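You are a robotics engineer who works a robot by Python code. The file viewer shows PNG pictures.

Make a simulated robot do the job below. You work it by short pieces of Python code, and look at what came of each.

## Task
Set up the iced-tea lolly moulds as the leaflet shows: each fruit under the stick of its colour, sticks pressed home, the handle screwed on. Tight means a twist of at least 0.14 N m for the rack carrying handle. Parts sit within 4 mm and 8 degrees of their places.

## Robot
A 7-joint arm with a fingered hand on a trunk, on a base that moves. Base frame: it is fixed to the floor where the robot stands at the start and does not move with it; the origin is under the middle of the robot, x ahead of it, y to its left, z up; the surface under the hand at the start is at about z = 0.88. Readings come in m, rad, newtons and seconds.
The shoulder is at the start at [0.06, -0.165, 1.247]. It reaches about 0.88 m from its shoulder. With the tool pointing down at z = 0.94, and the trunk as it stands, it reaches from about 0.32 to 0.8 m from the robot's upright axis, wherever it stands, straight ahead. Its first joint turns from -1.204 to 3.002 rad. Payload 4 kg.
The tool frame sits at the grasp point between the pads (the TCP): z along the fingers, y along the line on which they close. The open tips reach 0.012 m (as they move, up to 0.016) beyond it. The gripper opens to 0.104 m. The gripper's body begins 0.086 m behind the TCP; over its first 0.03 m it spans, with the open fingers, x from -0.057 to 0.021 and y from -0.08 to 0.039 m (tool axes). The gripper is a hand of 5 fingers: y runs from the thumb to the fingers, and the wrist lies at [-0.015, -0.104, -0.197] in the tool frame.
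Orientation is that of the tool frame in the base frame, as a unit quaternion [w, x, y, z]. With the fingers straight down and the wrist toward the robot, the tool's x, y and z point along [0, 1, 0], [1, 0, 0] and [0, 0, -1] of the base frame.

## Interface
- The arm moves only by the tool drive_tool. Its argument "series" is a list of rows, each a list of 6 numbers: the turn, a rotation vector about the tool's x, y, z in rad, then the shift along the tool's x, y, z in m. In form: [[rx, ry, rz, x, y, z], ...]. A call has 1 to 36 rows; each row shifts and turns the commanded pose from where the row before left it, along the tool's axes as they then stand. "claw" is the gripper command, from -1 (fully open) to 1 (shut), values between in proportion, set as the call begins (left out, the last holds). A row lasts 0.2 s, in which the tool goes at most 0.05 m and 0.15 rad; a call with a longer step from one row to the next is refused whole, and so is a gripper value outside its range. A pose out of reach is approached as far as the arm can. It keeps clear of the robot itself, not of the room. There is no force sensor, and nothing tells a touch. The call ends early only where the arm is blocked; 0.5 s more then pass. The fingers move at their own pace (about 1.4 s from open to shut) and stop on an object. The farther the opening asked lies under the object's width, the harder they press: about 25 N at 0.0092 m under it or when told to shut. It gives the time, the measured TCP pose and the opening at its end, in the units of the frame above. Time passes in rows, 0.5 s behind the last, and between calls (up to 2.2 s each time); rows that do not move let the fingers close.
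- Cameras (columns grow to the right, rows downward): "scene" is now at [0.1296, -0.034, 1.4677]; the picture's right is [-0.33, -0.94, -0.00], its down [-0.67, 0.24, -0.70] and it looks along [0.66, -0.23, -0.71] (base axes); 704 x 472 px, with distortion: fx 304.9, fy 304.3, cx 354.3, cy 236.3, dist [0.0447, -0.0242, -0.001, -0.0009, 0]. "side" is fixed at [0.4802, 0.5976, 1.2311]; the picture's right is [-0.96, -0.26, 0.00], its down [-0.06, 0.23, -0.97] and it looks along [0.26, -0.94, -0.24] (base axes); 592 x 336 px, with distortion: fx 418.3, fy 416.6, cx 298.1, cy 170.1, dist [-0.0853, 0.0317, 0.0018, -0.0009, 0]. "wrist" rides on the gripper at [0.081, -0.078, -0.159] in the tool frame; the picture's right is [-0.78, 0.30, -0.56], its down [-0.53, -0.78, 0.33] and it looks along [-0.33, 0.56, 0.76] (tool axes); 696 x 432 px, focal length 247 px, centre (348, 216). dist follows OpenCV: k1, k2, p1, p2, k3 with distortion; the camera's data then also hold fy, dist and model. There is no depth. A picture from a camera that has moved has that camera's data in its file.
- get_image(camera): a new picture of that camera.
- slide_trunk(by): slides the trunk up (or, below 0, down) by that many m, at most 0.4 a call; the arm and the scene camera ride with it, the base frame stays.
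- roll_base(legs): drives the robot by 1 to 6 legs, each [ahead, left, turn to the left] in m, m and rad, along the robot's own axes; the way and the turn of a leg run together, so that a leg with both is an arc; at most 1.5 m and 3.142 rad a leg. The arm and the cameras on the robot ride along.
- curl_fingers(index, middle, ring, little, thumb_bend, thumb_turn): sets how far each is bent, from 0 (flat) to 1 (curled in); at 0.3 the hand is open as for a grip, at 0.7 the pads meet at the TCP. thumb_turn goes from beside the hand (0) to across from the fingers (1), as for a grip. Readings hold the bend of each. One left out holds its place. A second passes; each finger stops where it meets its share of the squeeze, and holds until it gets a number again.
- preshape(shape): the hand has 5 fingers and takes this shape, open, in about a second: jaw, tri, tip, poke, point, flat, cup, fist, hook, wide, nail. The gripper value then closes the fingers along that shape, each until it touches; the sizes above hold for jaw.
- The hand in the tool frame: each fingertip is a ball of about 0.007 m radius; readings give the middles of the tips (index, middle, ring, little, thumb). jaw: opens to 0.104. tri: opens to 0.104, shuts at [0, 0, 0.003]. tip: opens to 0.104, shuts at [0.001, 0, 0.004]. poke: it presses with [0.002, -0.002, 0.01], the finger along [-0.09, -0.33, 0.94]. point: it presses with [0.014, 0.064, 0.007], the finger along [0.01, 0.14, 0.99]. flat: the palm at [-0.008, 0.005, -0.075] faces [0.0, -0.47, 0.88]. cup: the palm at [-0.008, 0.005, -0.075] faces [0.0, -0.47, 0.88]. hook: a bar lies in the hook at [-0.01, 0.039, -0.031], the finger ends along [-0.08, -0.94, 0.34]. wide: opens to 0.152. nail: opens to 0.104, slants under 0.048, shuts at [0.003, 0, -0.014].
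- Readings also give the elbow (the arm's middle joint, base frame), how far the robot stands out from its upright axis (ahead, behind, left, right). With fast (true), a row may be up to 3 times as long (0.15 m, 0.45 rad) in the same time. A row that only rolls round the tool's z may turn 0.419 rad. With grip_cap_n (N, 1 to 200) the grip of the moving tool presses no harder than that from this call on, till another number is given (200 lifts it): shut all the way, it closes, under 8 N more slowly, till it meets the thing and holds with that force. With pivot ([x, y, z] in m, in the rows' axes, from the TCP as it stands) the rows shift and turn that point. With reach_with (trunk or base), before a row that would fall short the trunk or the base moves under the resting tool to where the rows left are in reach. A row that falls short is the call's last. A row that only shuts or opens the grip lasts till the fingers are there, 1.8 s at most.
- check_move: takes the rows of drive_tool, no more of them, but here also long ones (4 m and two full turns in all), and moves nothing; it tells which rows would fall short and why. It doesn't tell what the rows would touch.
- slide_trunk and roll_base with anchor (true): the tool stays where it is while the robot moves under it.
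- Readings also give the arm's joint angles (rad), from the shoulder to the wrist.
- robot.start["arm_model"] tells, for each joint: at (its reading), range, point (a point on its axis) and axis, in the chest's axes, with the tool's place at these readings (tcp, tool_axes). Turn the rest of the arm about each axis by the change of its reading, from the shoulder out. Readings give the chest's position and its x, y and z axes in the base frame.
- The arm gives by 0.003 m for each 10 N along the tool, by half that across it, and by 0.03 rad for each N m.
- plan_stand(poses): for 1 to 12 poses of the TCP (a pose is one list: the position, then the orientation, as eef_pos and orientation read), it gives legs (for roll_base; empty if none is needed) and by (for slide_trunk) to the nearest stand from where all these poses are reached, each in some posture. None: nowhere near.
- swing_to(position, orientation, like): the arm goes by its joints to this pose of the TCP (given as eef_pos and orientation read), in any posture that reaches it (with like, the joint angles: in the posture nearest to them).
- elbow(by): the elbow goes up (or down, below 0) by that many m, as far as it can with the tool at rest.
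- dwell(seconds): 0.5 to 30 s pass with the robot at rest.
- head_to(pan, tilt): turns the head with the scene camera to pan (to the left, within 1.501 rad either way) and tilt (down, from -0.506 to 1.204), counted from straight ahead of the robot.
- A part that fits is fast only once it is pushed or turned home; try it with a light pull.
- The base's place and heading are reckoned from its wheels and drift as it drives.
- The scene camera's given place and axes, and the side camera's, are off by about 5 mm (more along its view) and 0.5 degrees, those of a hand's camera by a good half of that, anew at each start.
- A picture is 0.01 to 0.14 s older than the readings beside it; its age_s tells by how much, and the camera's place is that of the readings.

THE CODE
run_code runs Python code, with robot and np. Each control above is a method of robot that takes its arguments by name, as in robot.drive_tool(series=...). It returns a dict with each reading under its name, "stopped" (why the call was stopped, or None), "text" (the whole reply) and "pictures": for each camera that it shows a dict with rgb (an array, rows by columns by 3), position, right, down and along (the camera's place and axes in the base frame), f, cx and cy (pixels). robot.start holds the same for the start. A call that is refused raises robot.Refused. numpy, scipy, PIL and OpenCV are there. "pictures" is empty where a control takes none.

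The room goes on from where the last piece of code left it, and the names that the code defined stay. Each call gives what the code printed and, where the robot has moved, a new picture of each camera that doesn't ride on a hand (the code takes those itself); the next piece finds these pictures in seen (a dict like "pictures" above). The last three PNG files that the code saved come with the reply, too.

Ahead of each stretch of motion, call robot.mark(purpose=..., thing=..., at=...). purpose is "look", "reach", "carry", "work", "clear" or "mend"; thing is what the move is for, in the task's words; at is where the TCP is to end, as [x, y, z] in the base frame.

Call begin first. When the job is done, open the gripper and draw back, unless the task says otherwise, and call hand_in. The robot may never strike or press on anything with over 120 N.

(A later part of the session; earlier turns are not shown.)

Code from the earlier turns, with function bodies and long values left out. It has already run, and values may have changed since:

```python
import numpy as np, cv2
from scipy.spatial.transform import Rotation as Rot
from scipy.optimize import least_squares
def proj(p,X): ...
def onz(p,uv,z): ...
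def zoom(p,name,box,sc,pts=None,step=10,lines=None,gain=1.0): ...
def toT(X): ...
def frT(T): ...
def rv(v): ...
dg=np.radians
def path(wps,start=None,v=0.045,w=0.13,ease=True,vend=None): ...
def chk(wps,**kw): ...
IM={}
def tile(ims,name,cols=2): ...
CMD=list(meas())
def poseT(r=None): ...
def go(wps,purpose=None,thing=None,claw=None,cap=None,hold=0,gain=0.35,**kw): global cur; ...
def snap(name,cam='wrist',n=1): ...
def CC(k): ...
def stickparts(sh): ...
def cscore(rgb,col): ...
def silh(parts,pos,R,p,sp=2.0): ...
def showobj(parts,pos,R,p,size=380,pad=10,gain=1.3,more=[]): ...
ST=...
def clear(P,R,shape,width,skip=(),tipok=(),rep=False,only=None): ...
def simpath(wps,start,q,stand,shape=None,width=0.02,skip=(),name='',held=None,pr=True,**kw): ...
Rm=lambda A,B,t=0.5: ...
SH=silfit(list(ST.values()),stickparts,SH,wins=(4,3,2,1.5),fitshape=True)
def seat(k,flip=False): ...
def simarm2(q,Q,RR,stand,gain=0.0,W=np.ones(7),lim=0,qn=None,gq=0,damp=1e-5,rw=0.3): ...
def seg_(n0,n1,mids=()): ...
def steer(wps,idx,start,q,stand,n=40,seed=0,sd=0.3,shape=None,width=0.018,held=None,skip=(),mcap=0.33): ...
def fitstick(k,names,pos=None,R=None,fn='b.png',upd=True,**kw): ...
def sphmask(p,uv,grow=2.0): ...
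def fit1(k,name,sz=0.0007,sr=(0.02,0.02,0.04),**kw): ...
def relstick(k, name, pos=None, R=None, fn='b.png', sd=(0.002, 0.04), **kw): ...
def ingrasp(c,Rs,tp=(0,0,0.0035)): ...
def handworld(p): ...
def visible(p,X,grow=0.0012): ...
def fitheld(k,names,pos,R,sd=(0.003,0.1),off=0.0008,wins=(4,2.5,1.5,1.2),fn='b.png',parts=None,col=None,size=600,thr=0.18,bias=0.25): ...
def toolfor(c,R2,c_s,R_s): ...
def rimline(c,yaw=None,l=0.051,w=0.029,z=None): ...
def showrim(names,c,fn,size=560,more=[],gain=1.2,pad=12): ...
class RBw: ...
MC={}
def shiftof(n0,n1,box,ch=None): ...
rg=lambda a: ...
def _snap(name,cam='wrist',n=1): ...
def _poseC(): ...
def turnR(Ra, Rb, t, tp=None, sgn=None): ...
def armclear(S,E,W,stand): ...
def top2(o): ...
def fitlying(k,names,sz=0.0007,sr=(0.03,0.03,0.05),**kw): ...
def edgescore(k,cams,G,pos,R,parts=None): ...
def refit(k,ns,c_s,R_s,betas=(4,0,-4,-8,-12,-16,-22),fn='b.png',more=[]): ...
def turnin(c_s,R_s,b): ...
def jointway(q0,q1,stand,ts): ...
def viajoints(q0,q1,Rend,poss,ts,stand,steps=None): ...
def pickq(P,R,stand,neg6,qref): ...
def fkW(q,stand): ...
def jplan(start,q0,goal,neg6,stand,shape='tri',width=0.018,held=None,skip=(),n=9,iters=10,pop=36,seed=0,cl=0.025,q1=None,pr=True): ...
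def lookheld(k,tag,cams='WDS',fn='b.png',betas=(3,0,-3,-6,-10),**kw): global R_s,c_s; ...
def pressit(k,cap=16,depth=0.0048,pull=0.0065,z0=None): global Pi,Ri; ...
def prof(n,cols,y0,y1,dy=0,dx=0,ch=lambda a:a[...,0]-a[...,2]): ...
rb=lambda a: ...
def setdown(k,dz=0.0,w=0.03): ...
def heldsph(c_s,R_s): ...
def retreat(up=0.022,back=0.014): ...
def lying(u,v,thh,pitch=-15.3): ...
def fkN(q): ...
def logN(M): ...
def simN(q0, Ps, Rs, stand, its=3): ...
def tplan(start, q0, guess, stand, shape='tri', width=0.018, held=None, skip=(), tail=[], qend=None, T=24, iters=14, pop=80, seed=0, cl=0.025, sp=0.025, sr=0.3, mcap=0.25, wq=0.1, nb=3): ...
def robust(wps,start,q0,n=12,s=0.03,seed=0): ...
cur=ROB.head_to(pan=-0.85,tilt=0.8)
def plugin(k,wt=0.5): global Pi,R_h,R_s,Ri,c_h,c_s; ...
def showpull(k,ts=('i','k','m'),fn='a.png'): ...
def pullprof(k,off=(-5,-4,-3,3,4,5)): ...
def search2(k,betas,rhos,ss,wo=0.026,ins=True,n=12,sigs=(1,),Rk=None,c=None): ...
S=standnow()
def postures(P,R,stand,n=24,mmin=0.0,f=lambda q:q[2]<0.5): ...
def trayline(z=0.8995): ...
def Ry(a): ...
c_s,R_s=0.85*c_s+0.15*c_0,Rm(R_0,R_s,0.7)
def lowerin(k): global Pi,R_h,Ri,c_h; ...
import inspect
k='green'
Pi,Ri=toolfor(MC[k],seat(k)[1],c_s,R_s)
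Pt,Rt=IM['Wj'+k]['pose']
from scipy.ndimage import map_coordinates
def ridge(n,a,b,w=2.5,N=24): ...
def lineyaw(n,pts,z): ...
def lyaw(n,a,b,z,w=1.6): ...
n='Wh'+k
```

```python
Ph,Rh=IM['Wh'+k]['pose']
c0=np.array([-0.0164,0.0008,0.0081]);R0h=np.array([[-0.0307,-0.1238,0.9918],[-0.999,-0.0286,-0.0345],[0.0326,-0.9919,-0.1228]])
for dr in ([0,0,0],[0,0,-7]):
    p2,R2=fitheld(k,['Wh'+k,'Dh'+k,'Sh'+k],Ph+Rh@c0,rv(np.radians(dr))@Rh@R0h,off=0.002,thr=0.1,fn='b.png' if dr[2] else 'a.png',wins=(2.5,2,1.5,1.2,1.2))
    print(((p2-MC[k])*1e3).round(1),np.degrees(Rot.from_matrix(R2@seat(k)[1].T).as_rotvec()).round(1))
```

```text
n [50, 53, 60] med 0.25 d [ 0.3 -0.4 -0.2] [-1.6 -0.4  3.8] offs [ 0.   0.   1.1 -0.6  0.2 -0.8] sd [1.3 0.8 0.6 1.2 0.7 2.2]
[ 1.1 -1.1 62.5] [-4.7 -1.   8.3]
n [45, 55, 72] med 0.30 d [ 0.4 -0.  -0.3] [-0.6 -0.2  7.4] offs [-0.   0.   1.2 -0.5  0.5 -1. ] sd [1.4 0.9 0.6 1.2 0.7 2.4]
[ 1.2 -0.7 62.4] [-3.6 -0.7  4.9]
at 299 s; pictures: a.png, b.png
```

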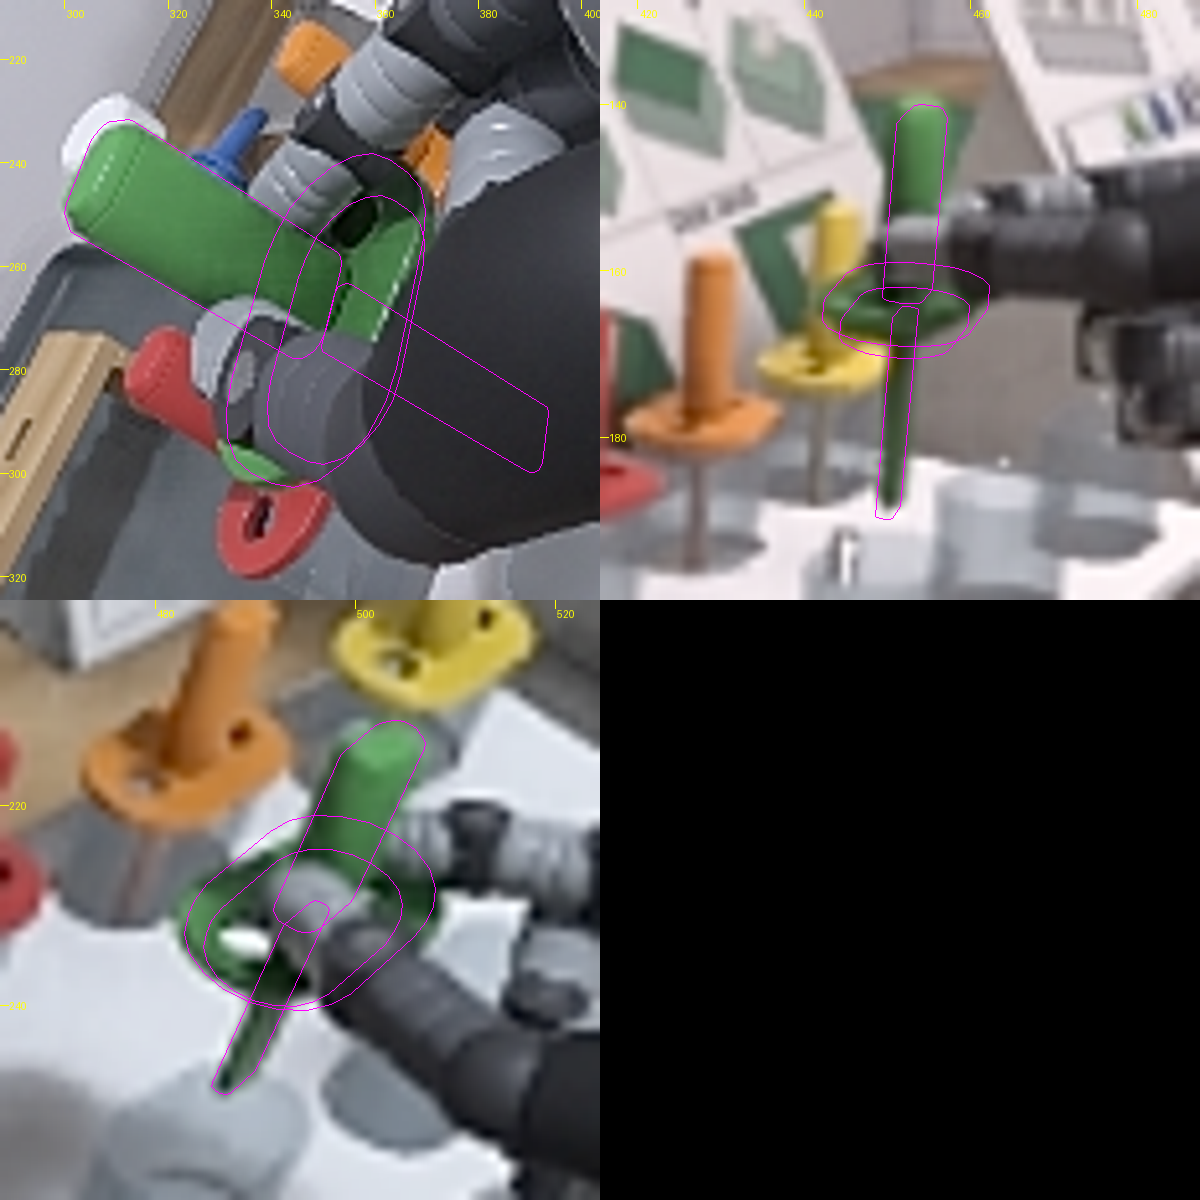

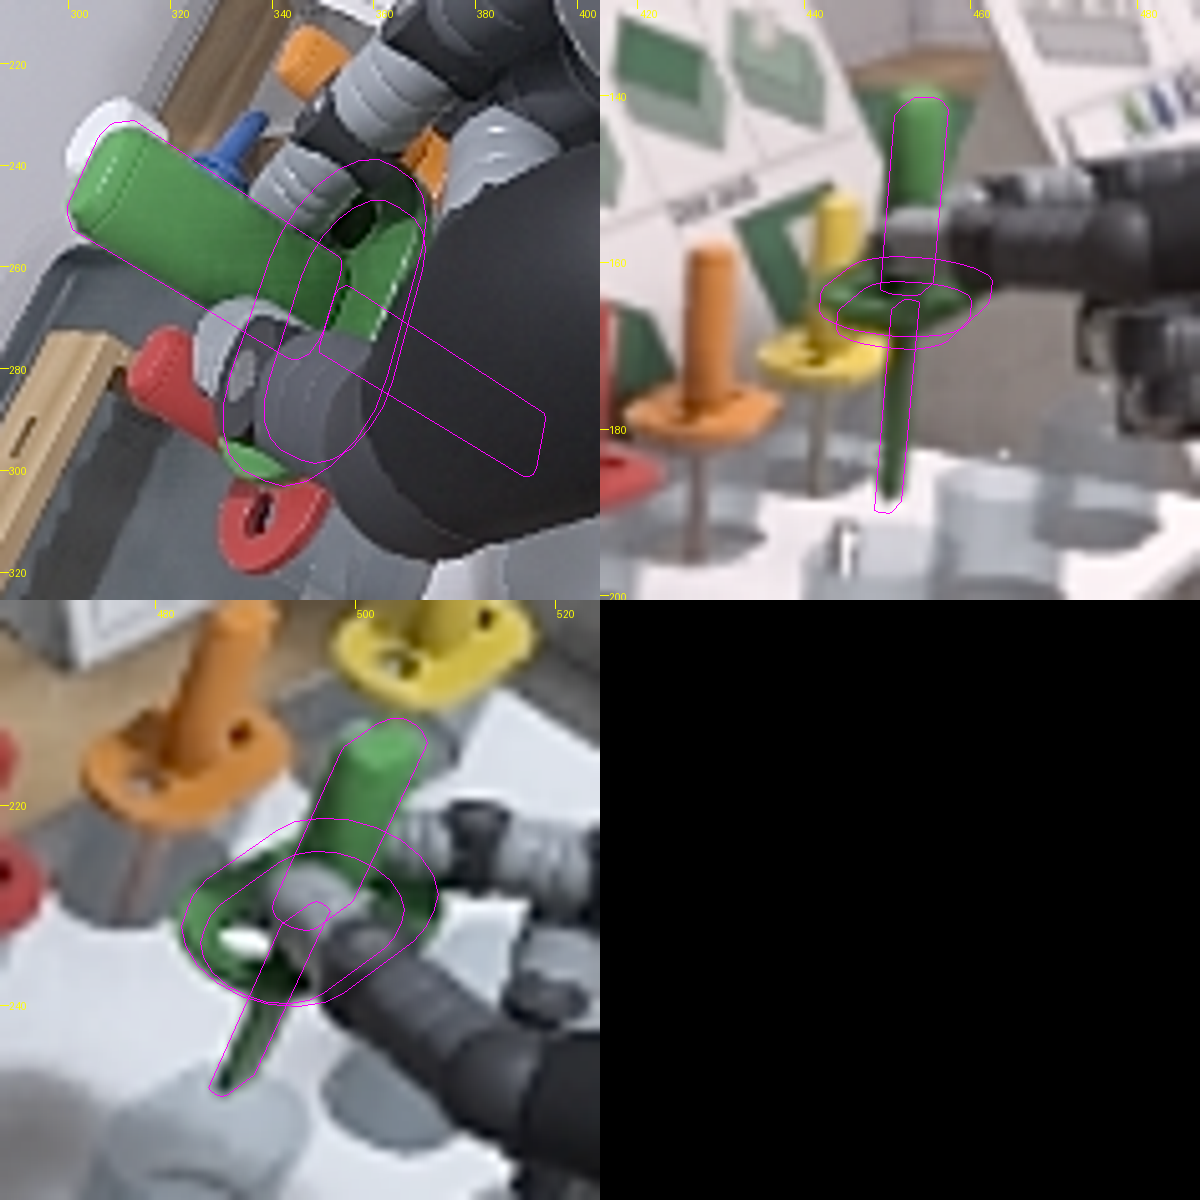

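```python
def fitclean(names,boxes,pos,R,chs,lines=[],fn='b.png',off=0.0015,wins=(2.5,1.8,1.3,1.2),parts=None,sd=(0.004,0.2),size=600,thr=10):
    parts=parts or stickparts(SH);Vv=np.vstack(parts);offs=np.cumsum([0]+[len(v) for v in parts]);cams=[CC(n) for n in names];n=len(cams);y=np.zeros(6+3*n+len(lines))
    pose=lambda y:(pos+y[:3],rv(y[3:6])@R)
    sh=lambda y,i,p:toT(p['right']*y[6+2*i]+p['down']*y[7+2*i])
    for w in wins:
        D=[];P_,R_=pose(y)
        for i,p in enumerate(cams):
            Sx=silh(parts,P_+sh(y,i,p),R_,p,1.0 if p['cam']=='wrist' else 0.7);kk=Sx[:,0].astype(int);Xl=Vv[offs[kk]+Sx[:,1].astype(int)]*(1-Sx[:,3:4])+Vv[offs[kk]+Sx[:,2].astype(int)]*Sx[:,3:4]
            uv=Sx[:,4:6];n2=Sx[:,6:8];A=[];B=[];Cc=[]
            for (x0,y0,x1,y1,ch) in boxes[i]:
                g_=chs[ch](p['rgb']);use=(uv[:,0]>x0)&(uv[:,0]<x1)&(uv[:,1]>y0)&(uv[:,1]<y1)
                ww=w if p['cam']=='wrist' else max(1.0,w*0.7);sN=np.arange(-ww,ww+.01,0.05);q=uv[:,None]+sN[None,:,None]*n2[:,None];smp=lambda q:map_coordinates(g_,[q[...,1],q[...,0]],order=3,mode='nearest')
                gr=smp(q-.7*n2[:,None])-smp(q+.7*n2[:,None]);j=gr.argmax(1);use&=(j>0)&(j<len(sN)-1)&(gr.max(1)>thr)
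                A.append(Xl[use]);B.append(n2[use]);Cc.append((uv+sN[j][:,None]*n2)[use])
            D.append((np.vstack(A),np.vstack(B),np.vstack(Cc)))
        def f(y):
            P_,R_=pose(y);r=[((proj(p,frT(d[0]@R_.T+P_+sh(y,i,p)))-d[2])*d[1]).sum(1)+y[6+2*n+i] for i,(p,d) in enumerate(zip(cams,D))]
            for j,(i,pts,a,b) in enumerate(lines):
                ab=proj(cams[i],frT(np.array([a,b])@R_.T+P_+sh(y,i,cams[i])));d=(ab[1]-ab[0]);d/=np.linalg.norm(d);r.append(2*((pts-ab[0])@np.array([-d[1],d[0]])-y[6+3*n+j]))
            r=np.concatenate(r);fs=0.3*w
            return np.r_[np.sign(r)*fs*np.sqrt(np.log1p((r/fs)**2)),y[:3]/sd[0]*.3,y[3:6]/sd[1]*.3,y[6:6+2*n]/np.repeat([1e-5 if p['cam']=='wrist' else off for p in cams],2),y[6+2*n:6+3*n]*2,y[6+3*n:]*0.5]
        o=least_squares(f,y,x_scale=np.r_[np.ones(6+2*n)*1e-3,np.ones(n+len(lines))*0.3],max_nfev=25);y=o.x
    P_,R_=pose(y);nd=sum(len(d[0]) for d in D);cov=np.linalg.inv(o.jac.T@o.jac)
    print('n',[len(d[0]) for d in D],'med %.2f'%np.median(np.abs(o.fun[:nd])),'offs',(y[6:6+2*n]*1e3).round(1),'bias',y[6+2*n:].round(2),'sd',(np.sqrt(np.diag(cov))[:6]*np.repeat([1e3,57],3)*0.3).round(1))
    if fn:
        ims=[]
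        for i,p in enumerate(cams): ims.append(showobj(parts,P_+sh(y,i,p),R_,p,size=size,pad=6))
        tile(ims,fn)
    return P_,R_
chs={'dark':lambda a:-a[...,2].astype(float),'g':lambda a:(a[...,1].astype(float)-0.5*a[...,0]-0.5*a[...,2])*2,'lum':lambda a:-a.astype(float).mean(2)}
bx=[[(294,228,334,266,'g'),(328,294.5,343,306,'g'),(367,242,375,256,'dark')],
    [(444,165,457,181,'g'),(444,199.5,454,207,'lum'),(435,188,440,194,'dark')],
    [(484,231,498,241.5,'dark'),(470,243,483,254,'dark'),(494.5,252,499,257,'dark'),(475,260,484,267,'lum')]]
ns=['Wj2'+k,'Dj2'+k,'Sj2'+k]
Pt,Rt=IM['Wj'+k]['pose']
pts=ridge(ns[0],(366,252.5),(358,272.5),w=1.6)[:,:2]
Rs0=Rt@R_s;sg=-np.sign(Rs0[0,1])
ln=[(0,pts,np.array([-0.01,sg*0.0158,0.005]),np.array([0.01,sg*0.0158,0.005]))]
for L in ([],ln):
  for dz in (0,-6):
    p2,R2=fitclean(ns,bx,Pt+Rt@c_s,rv(np.radians([0,0,dz]))@Rs0,chs,lines=L)
    print(((p2-MC[k])*1e3).round(1),np.degrees(Rot.from_matrix(R2@seat(k)[1].T).as_rotvec()).round(1))
```

```text
n [103, 69, 89] med 0.15 offs [ 0.   0.   0.1 -1.9 -0.5 -1.5] bias [-0.56 -0.23 -0.22] sd [0.3 0.2 0.2 0.2 0.2 0.7]
[-1.4  2.   3.9] [  3.    4.  -12.6]
n [104, 70, 88] med 0.16 offs [ 0.   0.   0.1 -2.  -0.5 -1.5] bias [-0.57 -0.23 -0.24] sd [0.3 0.2 0.2 0.2 0.2 0.7]
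[-1.3  2.   3.8] [  2.9   4.  -13. ]
n [102, 68, 88] med 0.15 offs [ 0.   0.   0.  -1.9 -0.6 -1.5] bias [-0.54 -0.18 -0.17 -1.36] sd [0.3 0.2 0.2 0.2 0.2 0.6]
[-1.5  2.   3.9] [  3.    3.9 -11. ]
n [102, 68, 88] med 0.16 offs [ 0.   0.   0.  -1.9 -0.6 -1.5] bias [-0.54 -0.18 -0.17 -1.36] sd [0.3 0.2 0.2 0.2 0.2 0.6]
[-1.5  2.1  3.9] [  3.    3.9 -11. ]
at 299 s; pictures: b.png
```

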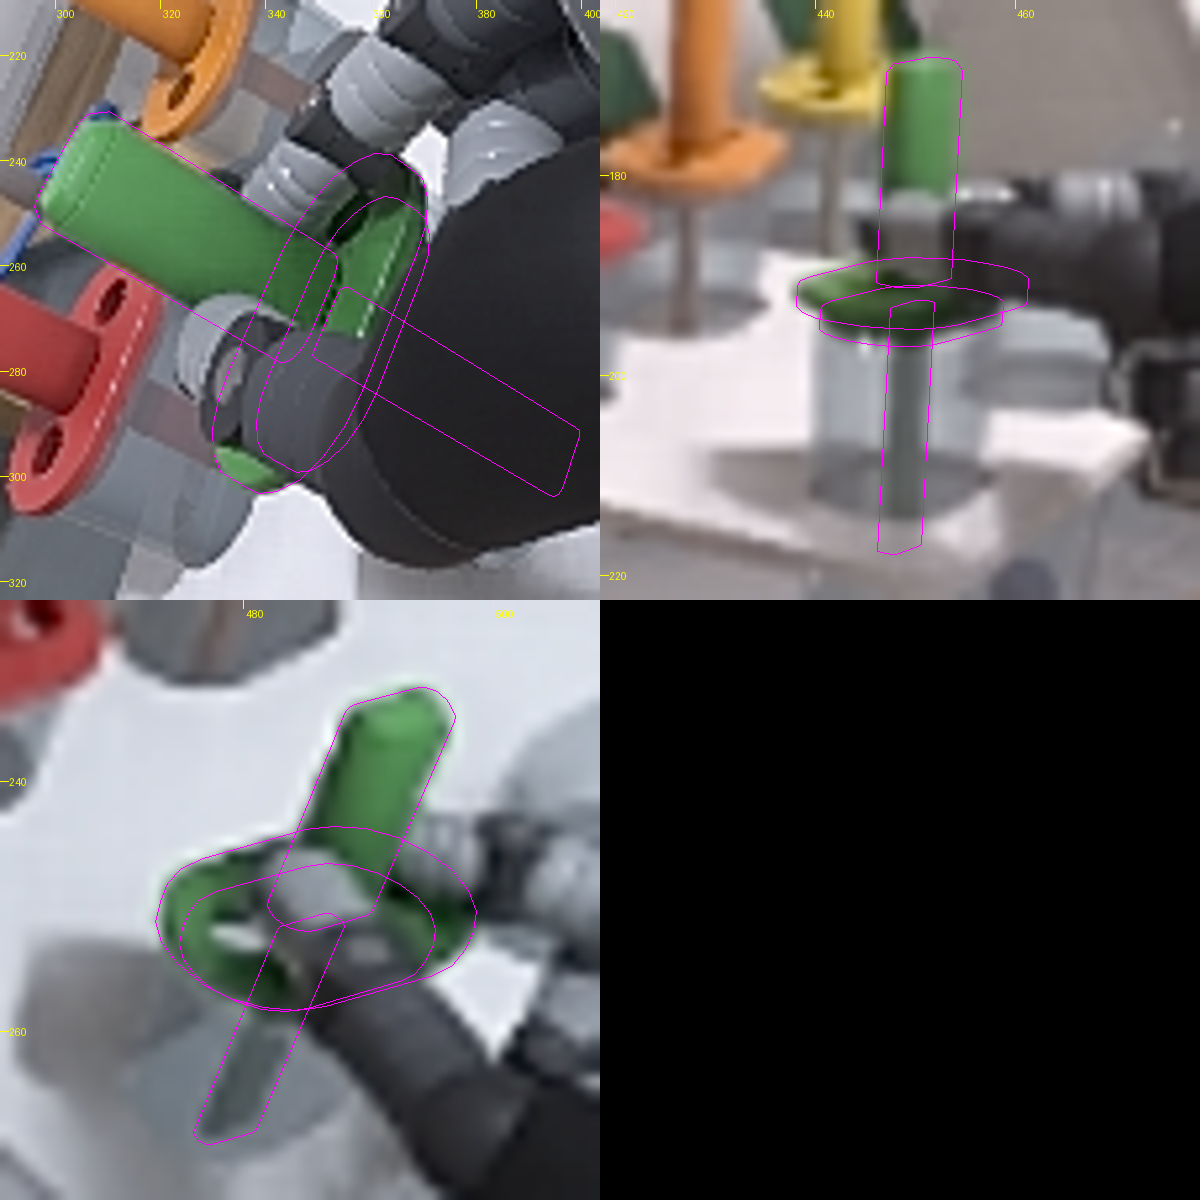

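```python
p2g,R2g=fitclean(ns,bx,Pt+Rt@c_s,rv(np.radians([3,2,-12]))@Rs0,chs,lines=ln,fn=None)
cj,Rj=Rt.T@(p2g-Pt),Rt.T@R2g;ingrasp(cj,Rj)
nsi=['Wi'+k,'Di'+k,'Si'+k];Pti,Rti=IM['Wi'+k]['pose']
pts=ridge(nsi[0],(367.5,252.5),(359.5,272.5),w=1.6)[:,:2]
bxi=[[(294,228,334,266,'g'),(329,295,344,306,'g'),(368,242,376,256,'dark')],bx[1],[(484,234.5,499,242,'dark'),(470,243,483,254,'dark'),(495,252,499,257,'dark'),(475,260,484,267,'lum')]]
p2,R2=fitclean(nsi,bxi,Pti+Rti@cj-[0,0,0.001],rv([0,dg(-2),0])@Rti@Rj,chs,lines=[(0,pts)+ln[0][2:]],fn='a.png')
print(((p2-MC[k])*1e3).round(1),np.degrees(Rot.from_matrix(R2@seat(k)[1].T).as_rotvec()).round(1));ci,Ri_=Rti.T@(p2-Pti),Rti.T@R2;ingrasp(ci,Ri_)
chs['r']=lambda a:(a[...,0].astype(float)-0.5*a[...,1]-0.5*a[...,2])*1.2
full=lambda p,c,h:(lambda q:[(q[0]-h,q[1]-h,q[0]+h,q[1]+h,'r')])(proj(p,frT(c))[0])
bxr=[[(262,240,322,312,'r')],full(CC(nsi[1]),MC['red']+[0,0,0.027],15),full(CC(nsi[2]),MC['red']+[0,0,0.027],15)]
p2,R2=fitclean(nsi,bxr,MC['red'],seat('red')[1],chs,fn='b.png',thr=25,parts=stickparts(SH)[:2])
print('red',((p2-MC['red'])*1e3).round(1),np.degrees(Rot.from_matrix(R2@seat(k)[1].T).as_rotvec()).round(1))
```

```text
n [102, 68, 88] med 0.15 offs [ 0.   0.  -0.  -1.9 -0.6 -1.5] bias [-0.54 -0.18 -0.17 -1.35] sd [0.3 0.2 0.2 0.2 0.2 0.6]
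  tips centre in stick frame mm [-1.   2.3 15.5]  beta 89.5  h.y -0.3  rho -10.0
n [98, 68, 80] med 0.15 offs [ 0.   0.   0.  -1.2 -1.  -0.5] bias [-0.54 -0.19 -0.21 -1.43] sd [0.3 0.2 0.2 0.2 0.2 0.6]
[-1.7  1.3  5.2] [  1.3   0.2 -12.4]
  tips centre in stick frame mm [-0.9  2.4 16.8]  beta 86.9  h.y -2.1  rho -12.1
n [163, 106, 107] med 0.13 offs [ 0.   0.   0.1 -1.1 -0.4 -0.6] bias [-0.42 -0.25 -0.27] sd [0.3 0.1 0.2 0.2 0.2 0.6]
red [-1.  -0.4  0.7] [ 0.3 -0.8 -8.3]
at 299 s; pictures: a.png, b.png
```

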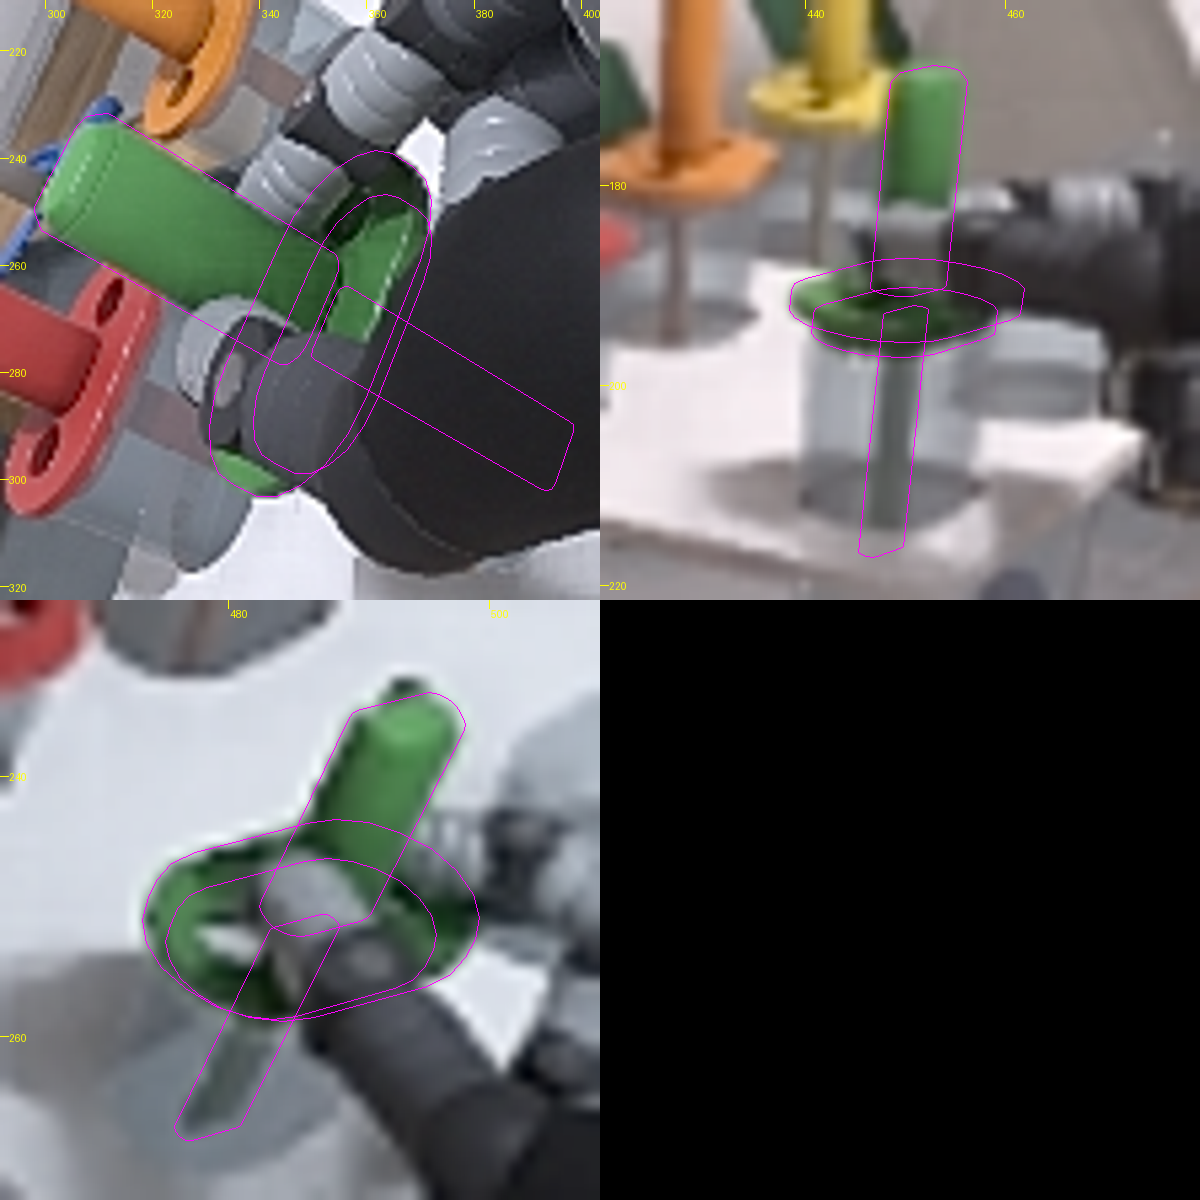

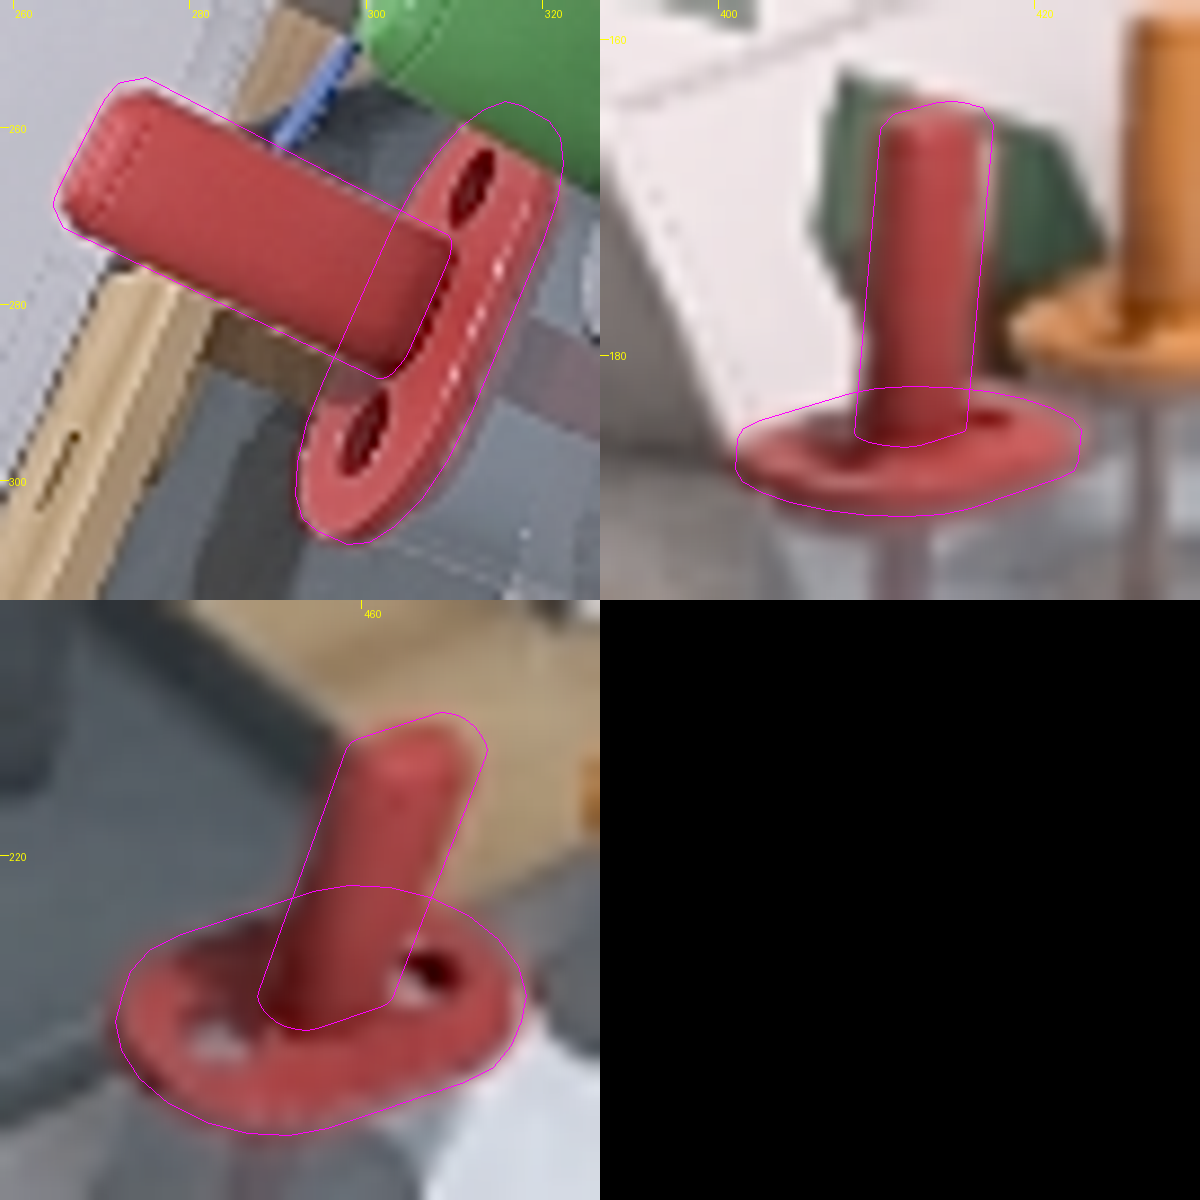

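```python
import cv2
def rect(n,z,ur,vr,res=0.0003,gain=1.0):
    p=CC(n);us=np.arange(ur[1],ur[0],-res);vs=np.arange(vr[1],vr[0],-res);U,V=np.meshgrid(us,vs,indexing='ij')
    uv=proj(p,frT(np.c_[U.ravel(),V.ravel(),np.full(U.size,z)])).reshape(U.shape+(2,)).astype(np.float32)
    im=cv2.remap(np.clip(p['rgb'].astype(np.float32)*gain,0,255),uv[...,0],uv[...,1],cv2.INTER_CUBIC).clip(0,255).astype(np.uint8)
    f=lambda P:np.c_[(vr[1]-np.atleast_2d(P)[:,1])/res,(ur[1]-np.atleast_2d(P)[:,0])/res]
    return im,f
im,f=rect('Sj2'+k,0.9800,(0.42,0.60),(-0.30,-0.01),res=0.00025,gain=1.1)
for kk in ['red','orange','yellow']:
    L=toT(rimline(MC[kk],l=0.0553,w=0.0338));cv2.polylines(im,[(f(L)*16).astype(np.int32)],True,(0,0,255),1,cv2.LINE_AA,4)
    cv2.polylines(im,[(f([MC[kk]+[0,0.04,0],MC[kk]-[0,0.04,0]])*16).astype(np.int32)],False,(0,0,255),1,cv2.LINE_AA,4)
from PIL import Image
Image.fromarray(im).save('a.png')
cams=['Wi'+k,'Di'+k,'Si'+k]
def colch(col):
    t=np.array(col,float);t=t-t.mean();t/=np.linalg.norm(t)
    return lambda a:(a.astype(float)-a.astype(float).mean(2,keepdims=True))@t*1.3
for kk in ['red','orange','yellow']:
    chs[kk]=lambda a,c=ST[kk][2]:100*cscore(a,c)
    nn=['Dj2'+k,'Sj2'+k]
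    bxr=[[(lambda q:(q[0]-15,q[1]-15,q[0]+15,q[1]+15,kk))(proj(CC(n),frT(MC[kk]+[0,0,0.027]))[0])] for n in nn]
    p2,R2=fitclean(nn,bxr,MC[kk],seat(kk)[1],chs,fn=None,thr=15,parts=stickparts(SH)[:2])
    print(kk,((p2-MC[kk])*1e3).round(1),np.degrees(Rot.from_matrix(R2@seat(kk)[1].T).as_rotvec()).round(1))
```

```text
n [115, 111] med 0.12 offs [ 0.6  0.  -0.5 -0.2] bias [-0.46 -0.27] sd [0.6 1.  0.7 0.3 0.3 0.8]
red [-1.1  0.5  1. ] [-0.6 -0.1 -9.5]
n [91, 95] med 0.15 offs [ 0.7  0.2 -0.6 -0.5] bias [-0.46 -0.09] sd [0.6 1.2 0.7 0.4 0.3 0.9]
orange [ 0.7 -1.   0.9] [-1.3  1.8  0.8]
n [72, 91] med 0.21 offs [-0.8 -0.1  0.7  0.4] bias [-0.45  0.35] sd [0.6 1.3 0.7 0.5 0.4 1. ]
yellow [ 3.4 -3.4  0.3] [-2.  -6.1 -3.3]
at 299 s; pictures: a.png
```

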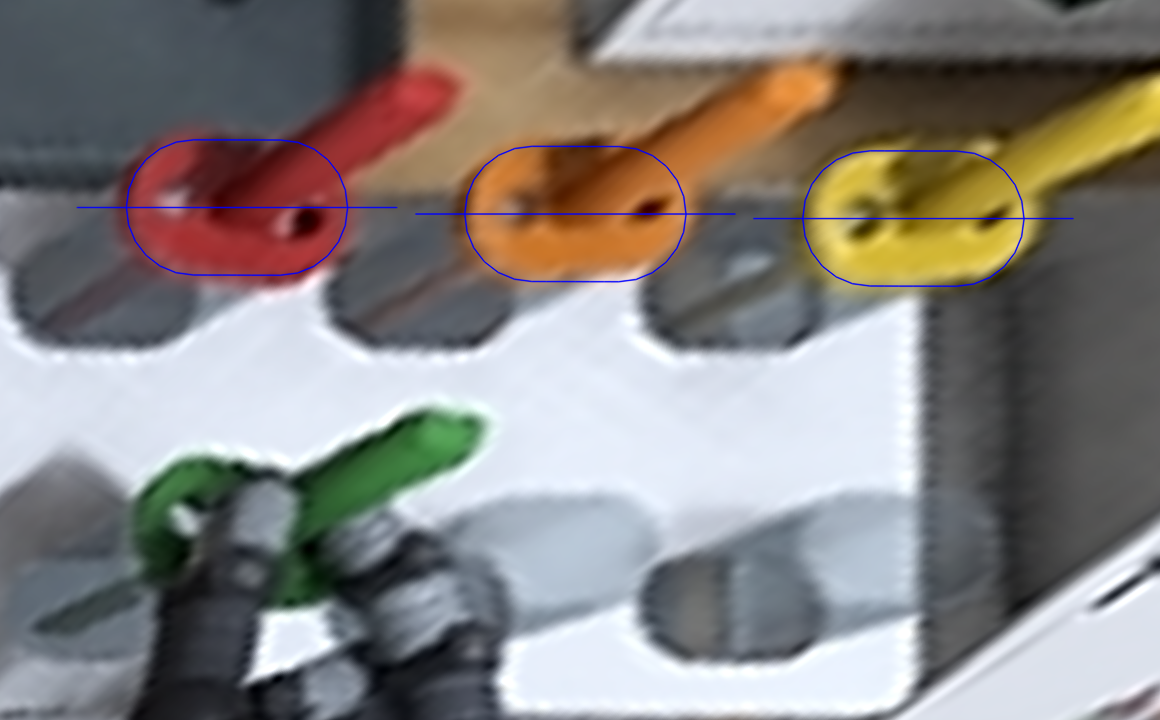

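```python
CMD[0]=Pi+[0.0002,0,0.0003]
MC[k]=np.array([0.4642,-0.0691,0.9762])
c_s,R_s=0.5*(cj+ci)+[0.0004,0,0],Rm(Ri_,Rj,0.5)
R_s=rv([0,dg(-0.7),0])@R_s;ingrasp(c_s,R_s)
P0,R0_=poseT()
Pi,Ri=toolfor(MC[k],seat(k)[1],c_s,R_s);print(Pi,P0,np.degrees(Rot.from_matrix(Ri@R0_.T).as_rotvec()))
print(clear(Pi,Ri,'tip',0.029,rep=True,skip=['s_'+k]))
w_=[(P0+[0,0,0.005],R0_,0.005),(Pi+[0,0,0.0075],Ri,0.004)]
simpath(w_+[(Pi,Ri)],poseT(),cur['joint angles'],S,name='ins');chk(w_+[(Pi-[0,0,0.005],Ri)])
```

```text
tips centre in stick frame mm [-1.   2.6 15.7]  beta 88.9  h.y -1.2  rho -11.1
[ 0.4582 -0.0707  0.992 ] [ 0.4583 -0.0687  0.9948] [-2.1299 -3.2614 12.13  ]
{'cups': np.float64(8.1), 'rack': np.float64(12.7), 'counter': np.float64(53.7), 's_red': np.float64(60.2), 's_orange': np.float64(72.6)}
ins        rows 4 ikerr 0.0mm jm 0.25 arm 0.146 body 0.177 dq 0.12 q [ 0.52  1.8  -2.25  1.95 -0.98 -1.75 -1.63] E [ 0.29 -0.03  1.3 ] {}
every row is in reach
fingertips at the last pose, as now bent (base frame): [[0.387, -0.27, 0.987], [0.329, -0.24, 0.979], [0.323, -0.237, 0.963], [0.318, -0.235, 0.951], [0.391, -0.244, 0.989]]
at 299 s; pictures: scene, side
```

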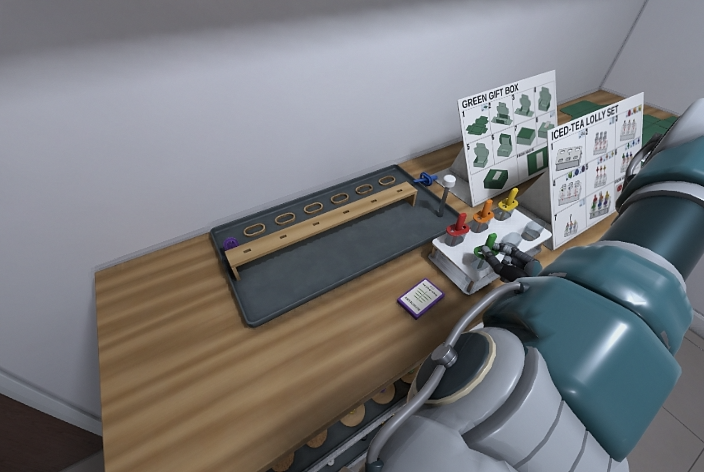

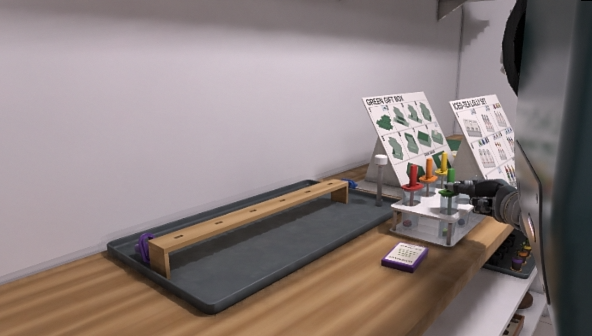

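```python
go(w_,'mend','green stick',w=0.07)
def shots(k,tag):
    ns=[c+tag+k for c in 'WDS']
    for n in ns: snap(n,{'W':'wrist','D':'side','S':'scene'}[n[0]],2 if n[0]=='W' else 6)
    Pt,Rt=IM[ns[0]]['pose']
    for n in ns: IM[n]['pose']=(Pt,Rt)
    return ns,Pt,Rt
ns,Pt,Rt=shots(k,'i2')
tile([showobj(stickparts(SH),Pt+Rt@c_s,Rt@R_s,CC(n),size=600,pad=6) for n in ns],'a.png');print(Pt,CMD[0])
```

```text
t 301.0 P [ 0.459  -0.0697  0.9998] w 0.013 stop None q [0.527, 1.852, -2.236, 1.991, -1.005, -1.735, -1.651] elb [ 0.286 -0.032  1.31 ]
  err mm [0.7 1.2 0.5] deg [ 0.26  0.16 -0.13] rows 6  eef-cam [ 0.3 -0.4 -0.3]
[ 0.4586 -0.0699  0.9998] [ 0.4584 -0.0703  0.9996]
at 301 s; pictures: scene, side, a.png
```

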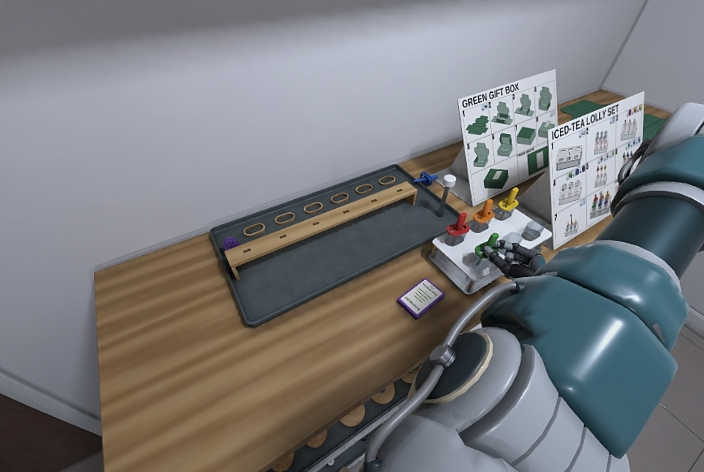

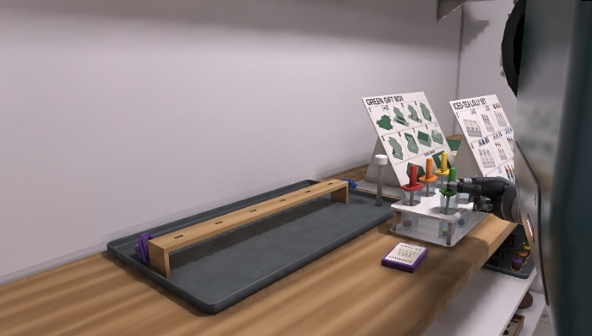

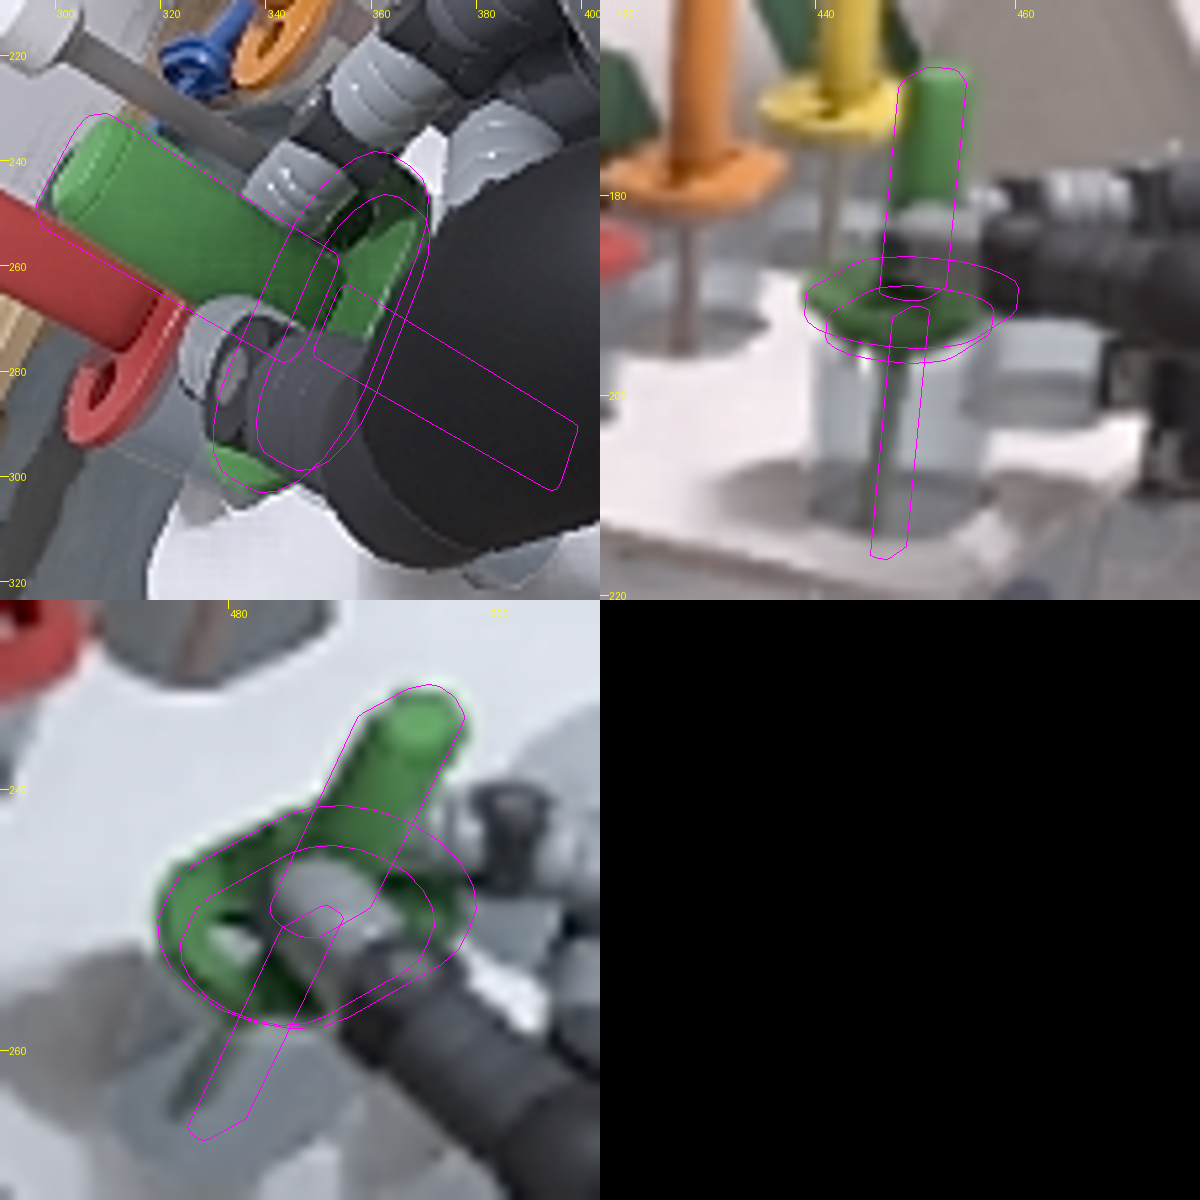

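```python
bx2=[[(294,228,334,266,'g'),(329,295,344,306,'g'),(368,242,376,256,'dark')],
    [(444,163,457,179.5,'g'),(442,199.5,454,207,'lum'),(435,186.5,441,192,'dark')],
    [(484,229,499,240.5,'dark'),(470,240,485.5,253,'dark'),(473,259.5,484,266,'lum')]]
pts=ridge(ns[0],(367.5,252.5),(359.5,272.5),w=1.8)[:,:2]
tp=np.array([0,0,0.0035]);Q=rv([0,dg(4),0])
p2,R2=fitclean(ns,bx2,Pt+Rt@(tp+Q@(c_s-tp)),Rt@Q@R_s,chs,lines=[(0,pts)+ln[0][2:]],fn='a.png')
print(((p2-MC[k])*1e3).round(1),np.degrees(Rot.from_matrix(R2@seat(k)[1].T).as_rotvec()).round(1));c2_,R2_=Rt.T@(p2-Pt),Rt.T@R2;ingrasp(c2_,R2_)
a=IM[ns[1]]['rgb'].astype(float)
for r in (199,201,203,205,206): print(r,a[r,436:462].mean(1).round().astype(int))
im,f=rect(ns[2],0.9762+0.0075+0.004,(0.42,0.52),(-0.13,-0.01),res=0.00015,gain=1.2)
L=toT(rimline(MC[k],l=0.0553,w=0.0338));cv2.polylines(im,[(f(L)*16).astype(np.int32)],True,(0,0,255),1,cv2.LINE_AA,4)
Image.fromarray(im).save('b.png')
```

```text
n [103, 62, 85] med 0.17 offs [ 0.   0.   0.1 -1.1 -0.7 -0.9] bias [-0.52 -0.17 -0.2  -1.34] sd [0.3 0.1 0.1 0.2 0.1 0.5]
[1.2 1.6 7.3] [ 2.4 -3.2 -1. ]
  tips centre in stick frame mm [-1.1  2.4 16.4]  beta 85.2  h.y 0.4  rho -12.0
199 [233 234 236 236 173 141 141 149 148 155 137  67  66  91 157 155 150 147 144 120 104 101 104 100 101 101]
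201 [237 237 238 240 175 145 145 149 150 155 122  65  74 134 157 154 150 146 134  98  95 102 108 112 118 119]
203 [236 235 237 233 175 139 146 150 153 156  88  65  82 150 160 157 153 149 144 138 124 118 125 125 127 132]
205 [238 239 235 205 177 140 144 147 151 145  67  69 100 153 160 157 153 149 143 139 137 160 211 234 231 234]
206 [208 198 183 176 164 128 124 129 136 135  66  73 113 158 161 159 154 148 141 137 140 169 213 228 229 230]
at 301 s; pictures: a.png, b.png
```

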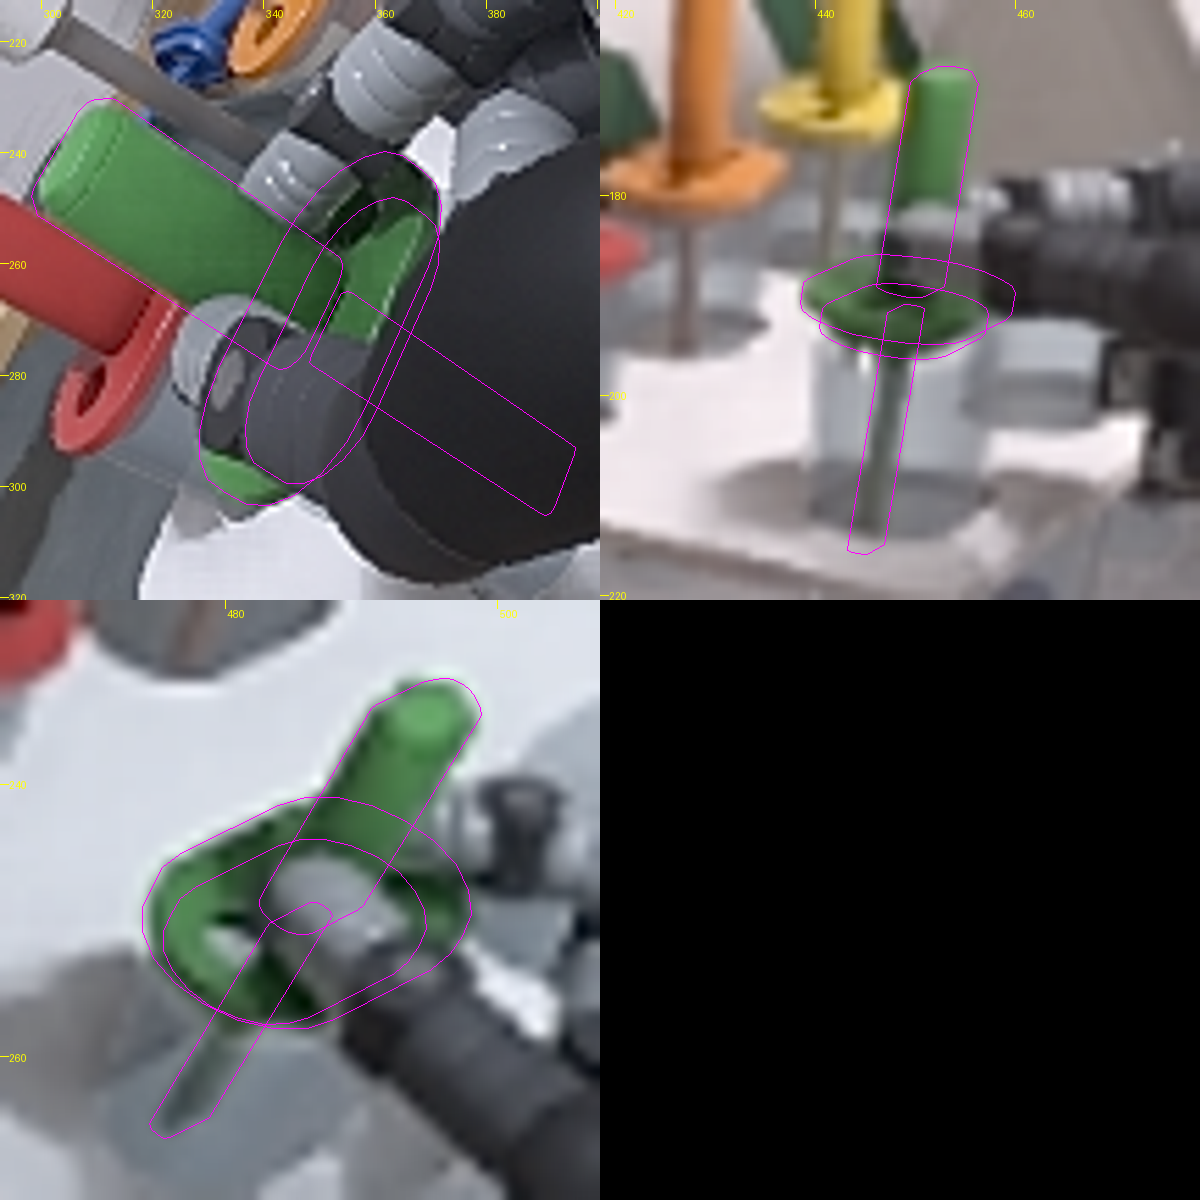

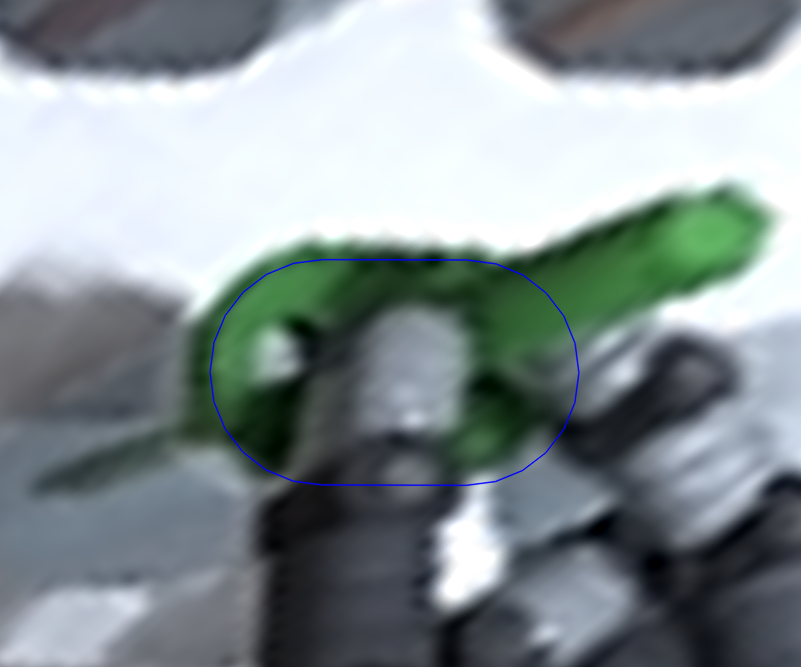

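```python
c_s,R_s=c2_,R2_;CMD[0],CMD[1]=Pt.copy(),Rt.copy()
Pi,Ri=toolfor(MC[k],seat(k)[1],c_s,R_s);print(Pi,Pt,clear(Pi,Ri,'tip',0.029,rep=True,skip=['s_'+k]))
go([(Pi+[0,0,0.0062],Ri,0.002),(Pi+[0,0,0.0],Ri,0.003)],'carry','green stick',w=0.04)
ns,Pt,Rt=shots(k,'j3')
bx3=[[(294,228,334,266,'g'),(329,295,344,306,'g'),(368,242,376,256,'dark')],
    [(444,166,457,182.5,'g'),(442,200.5,454,207,'lum'),(435,189.5,441,195,'dark')],
    [(484,231,499,242.5,'dark'),(470,242,484,254,'dark'),(473,261.5,484,267,'lum')]]
pts=ridge(ns[0],(367.5,252.5),(359.5,272.5),w=2.2)[:,:2]
p2,R2=fitclean(ns,bx3,Pt+Rt@c_s,Rt@R_s,chs,lines=[(0,pts)+ln[0][2:]],fn='a.png')
print(((p2-MC[k])*1e3).round(1),np.degrees(Rot.from_matrix(R2@seat(k)[1].T).as_rotvec()).round(1));ingrasp(Rt.T@(p2-Pt),Rt.T@R2)
```

```text
[ 0.4584 -0.0709  0.9929] [ 0.4586 -0.0699  0.9998] {'cups': np.float64(8.2), 'rack': np.float64(15.9), 's_red': np.float64(59.9), 'counter': np.float64(60.8), 's_orange': np.float64(72.3)}
t 302.2 P [ 0.4584 -0.072   0.9954] w 0.0131 stop None q [0.504, 1.862, -2.22, 1.981, -1.019, -1.696, -1.698] elb [ 0.284 -0.029  1.315]
  err mm [ 0.2 -1.2  1.7] deg [-0.17  0.01 -0.05] rows 5  eef-cam [-0.4  0.2  1.5]
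n [100, 65, 66] med 0.16 offs [ 0.   0.   0.1 -1.4 -0.7 -1.2] bias [-0.47 -0.03 -0.17 -1.34] sd [0.3 0.1 0.2 0.1 0.2 0.4]
[ 1.  -2.2  2.1] [-5.5 -3.3  1.5]
  tips centre in stick frame mm [-1.2  2.4 15.6]  beta 83.0  h.y -5.5  rho -10.3
at 302 s; pictures: scene, side, a.png
```

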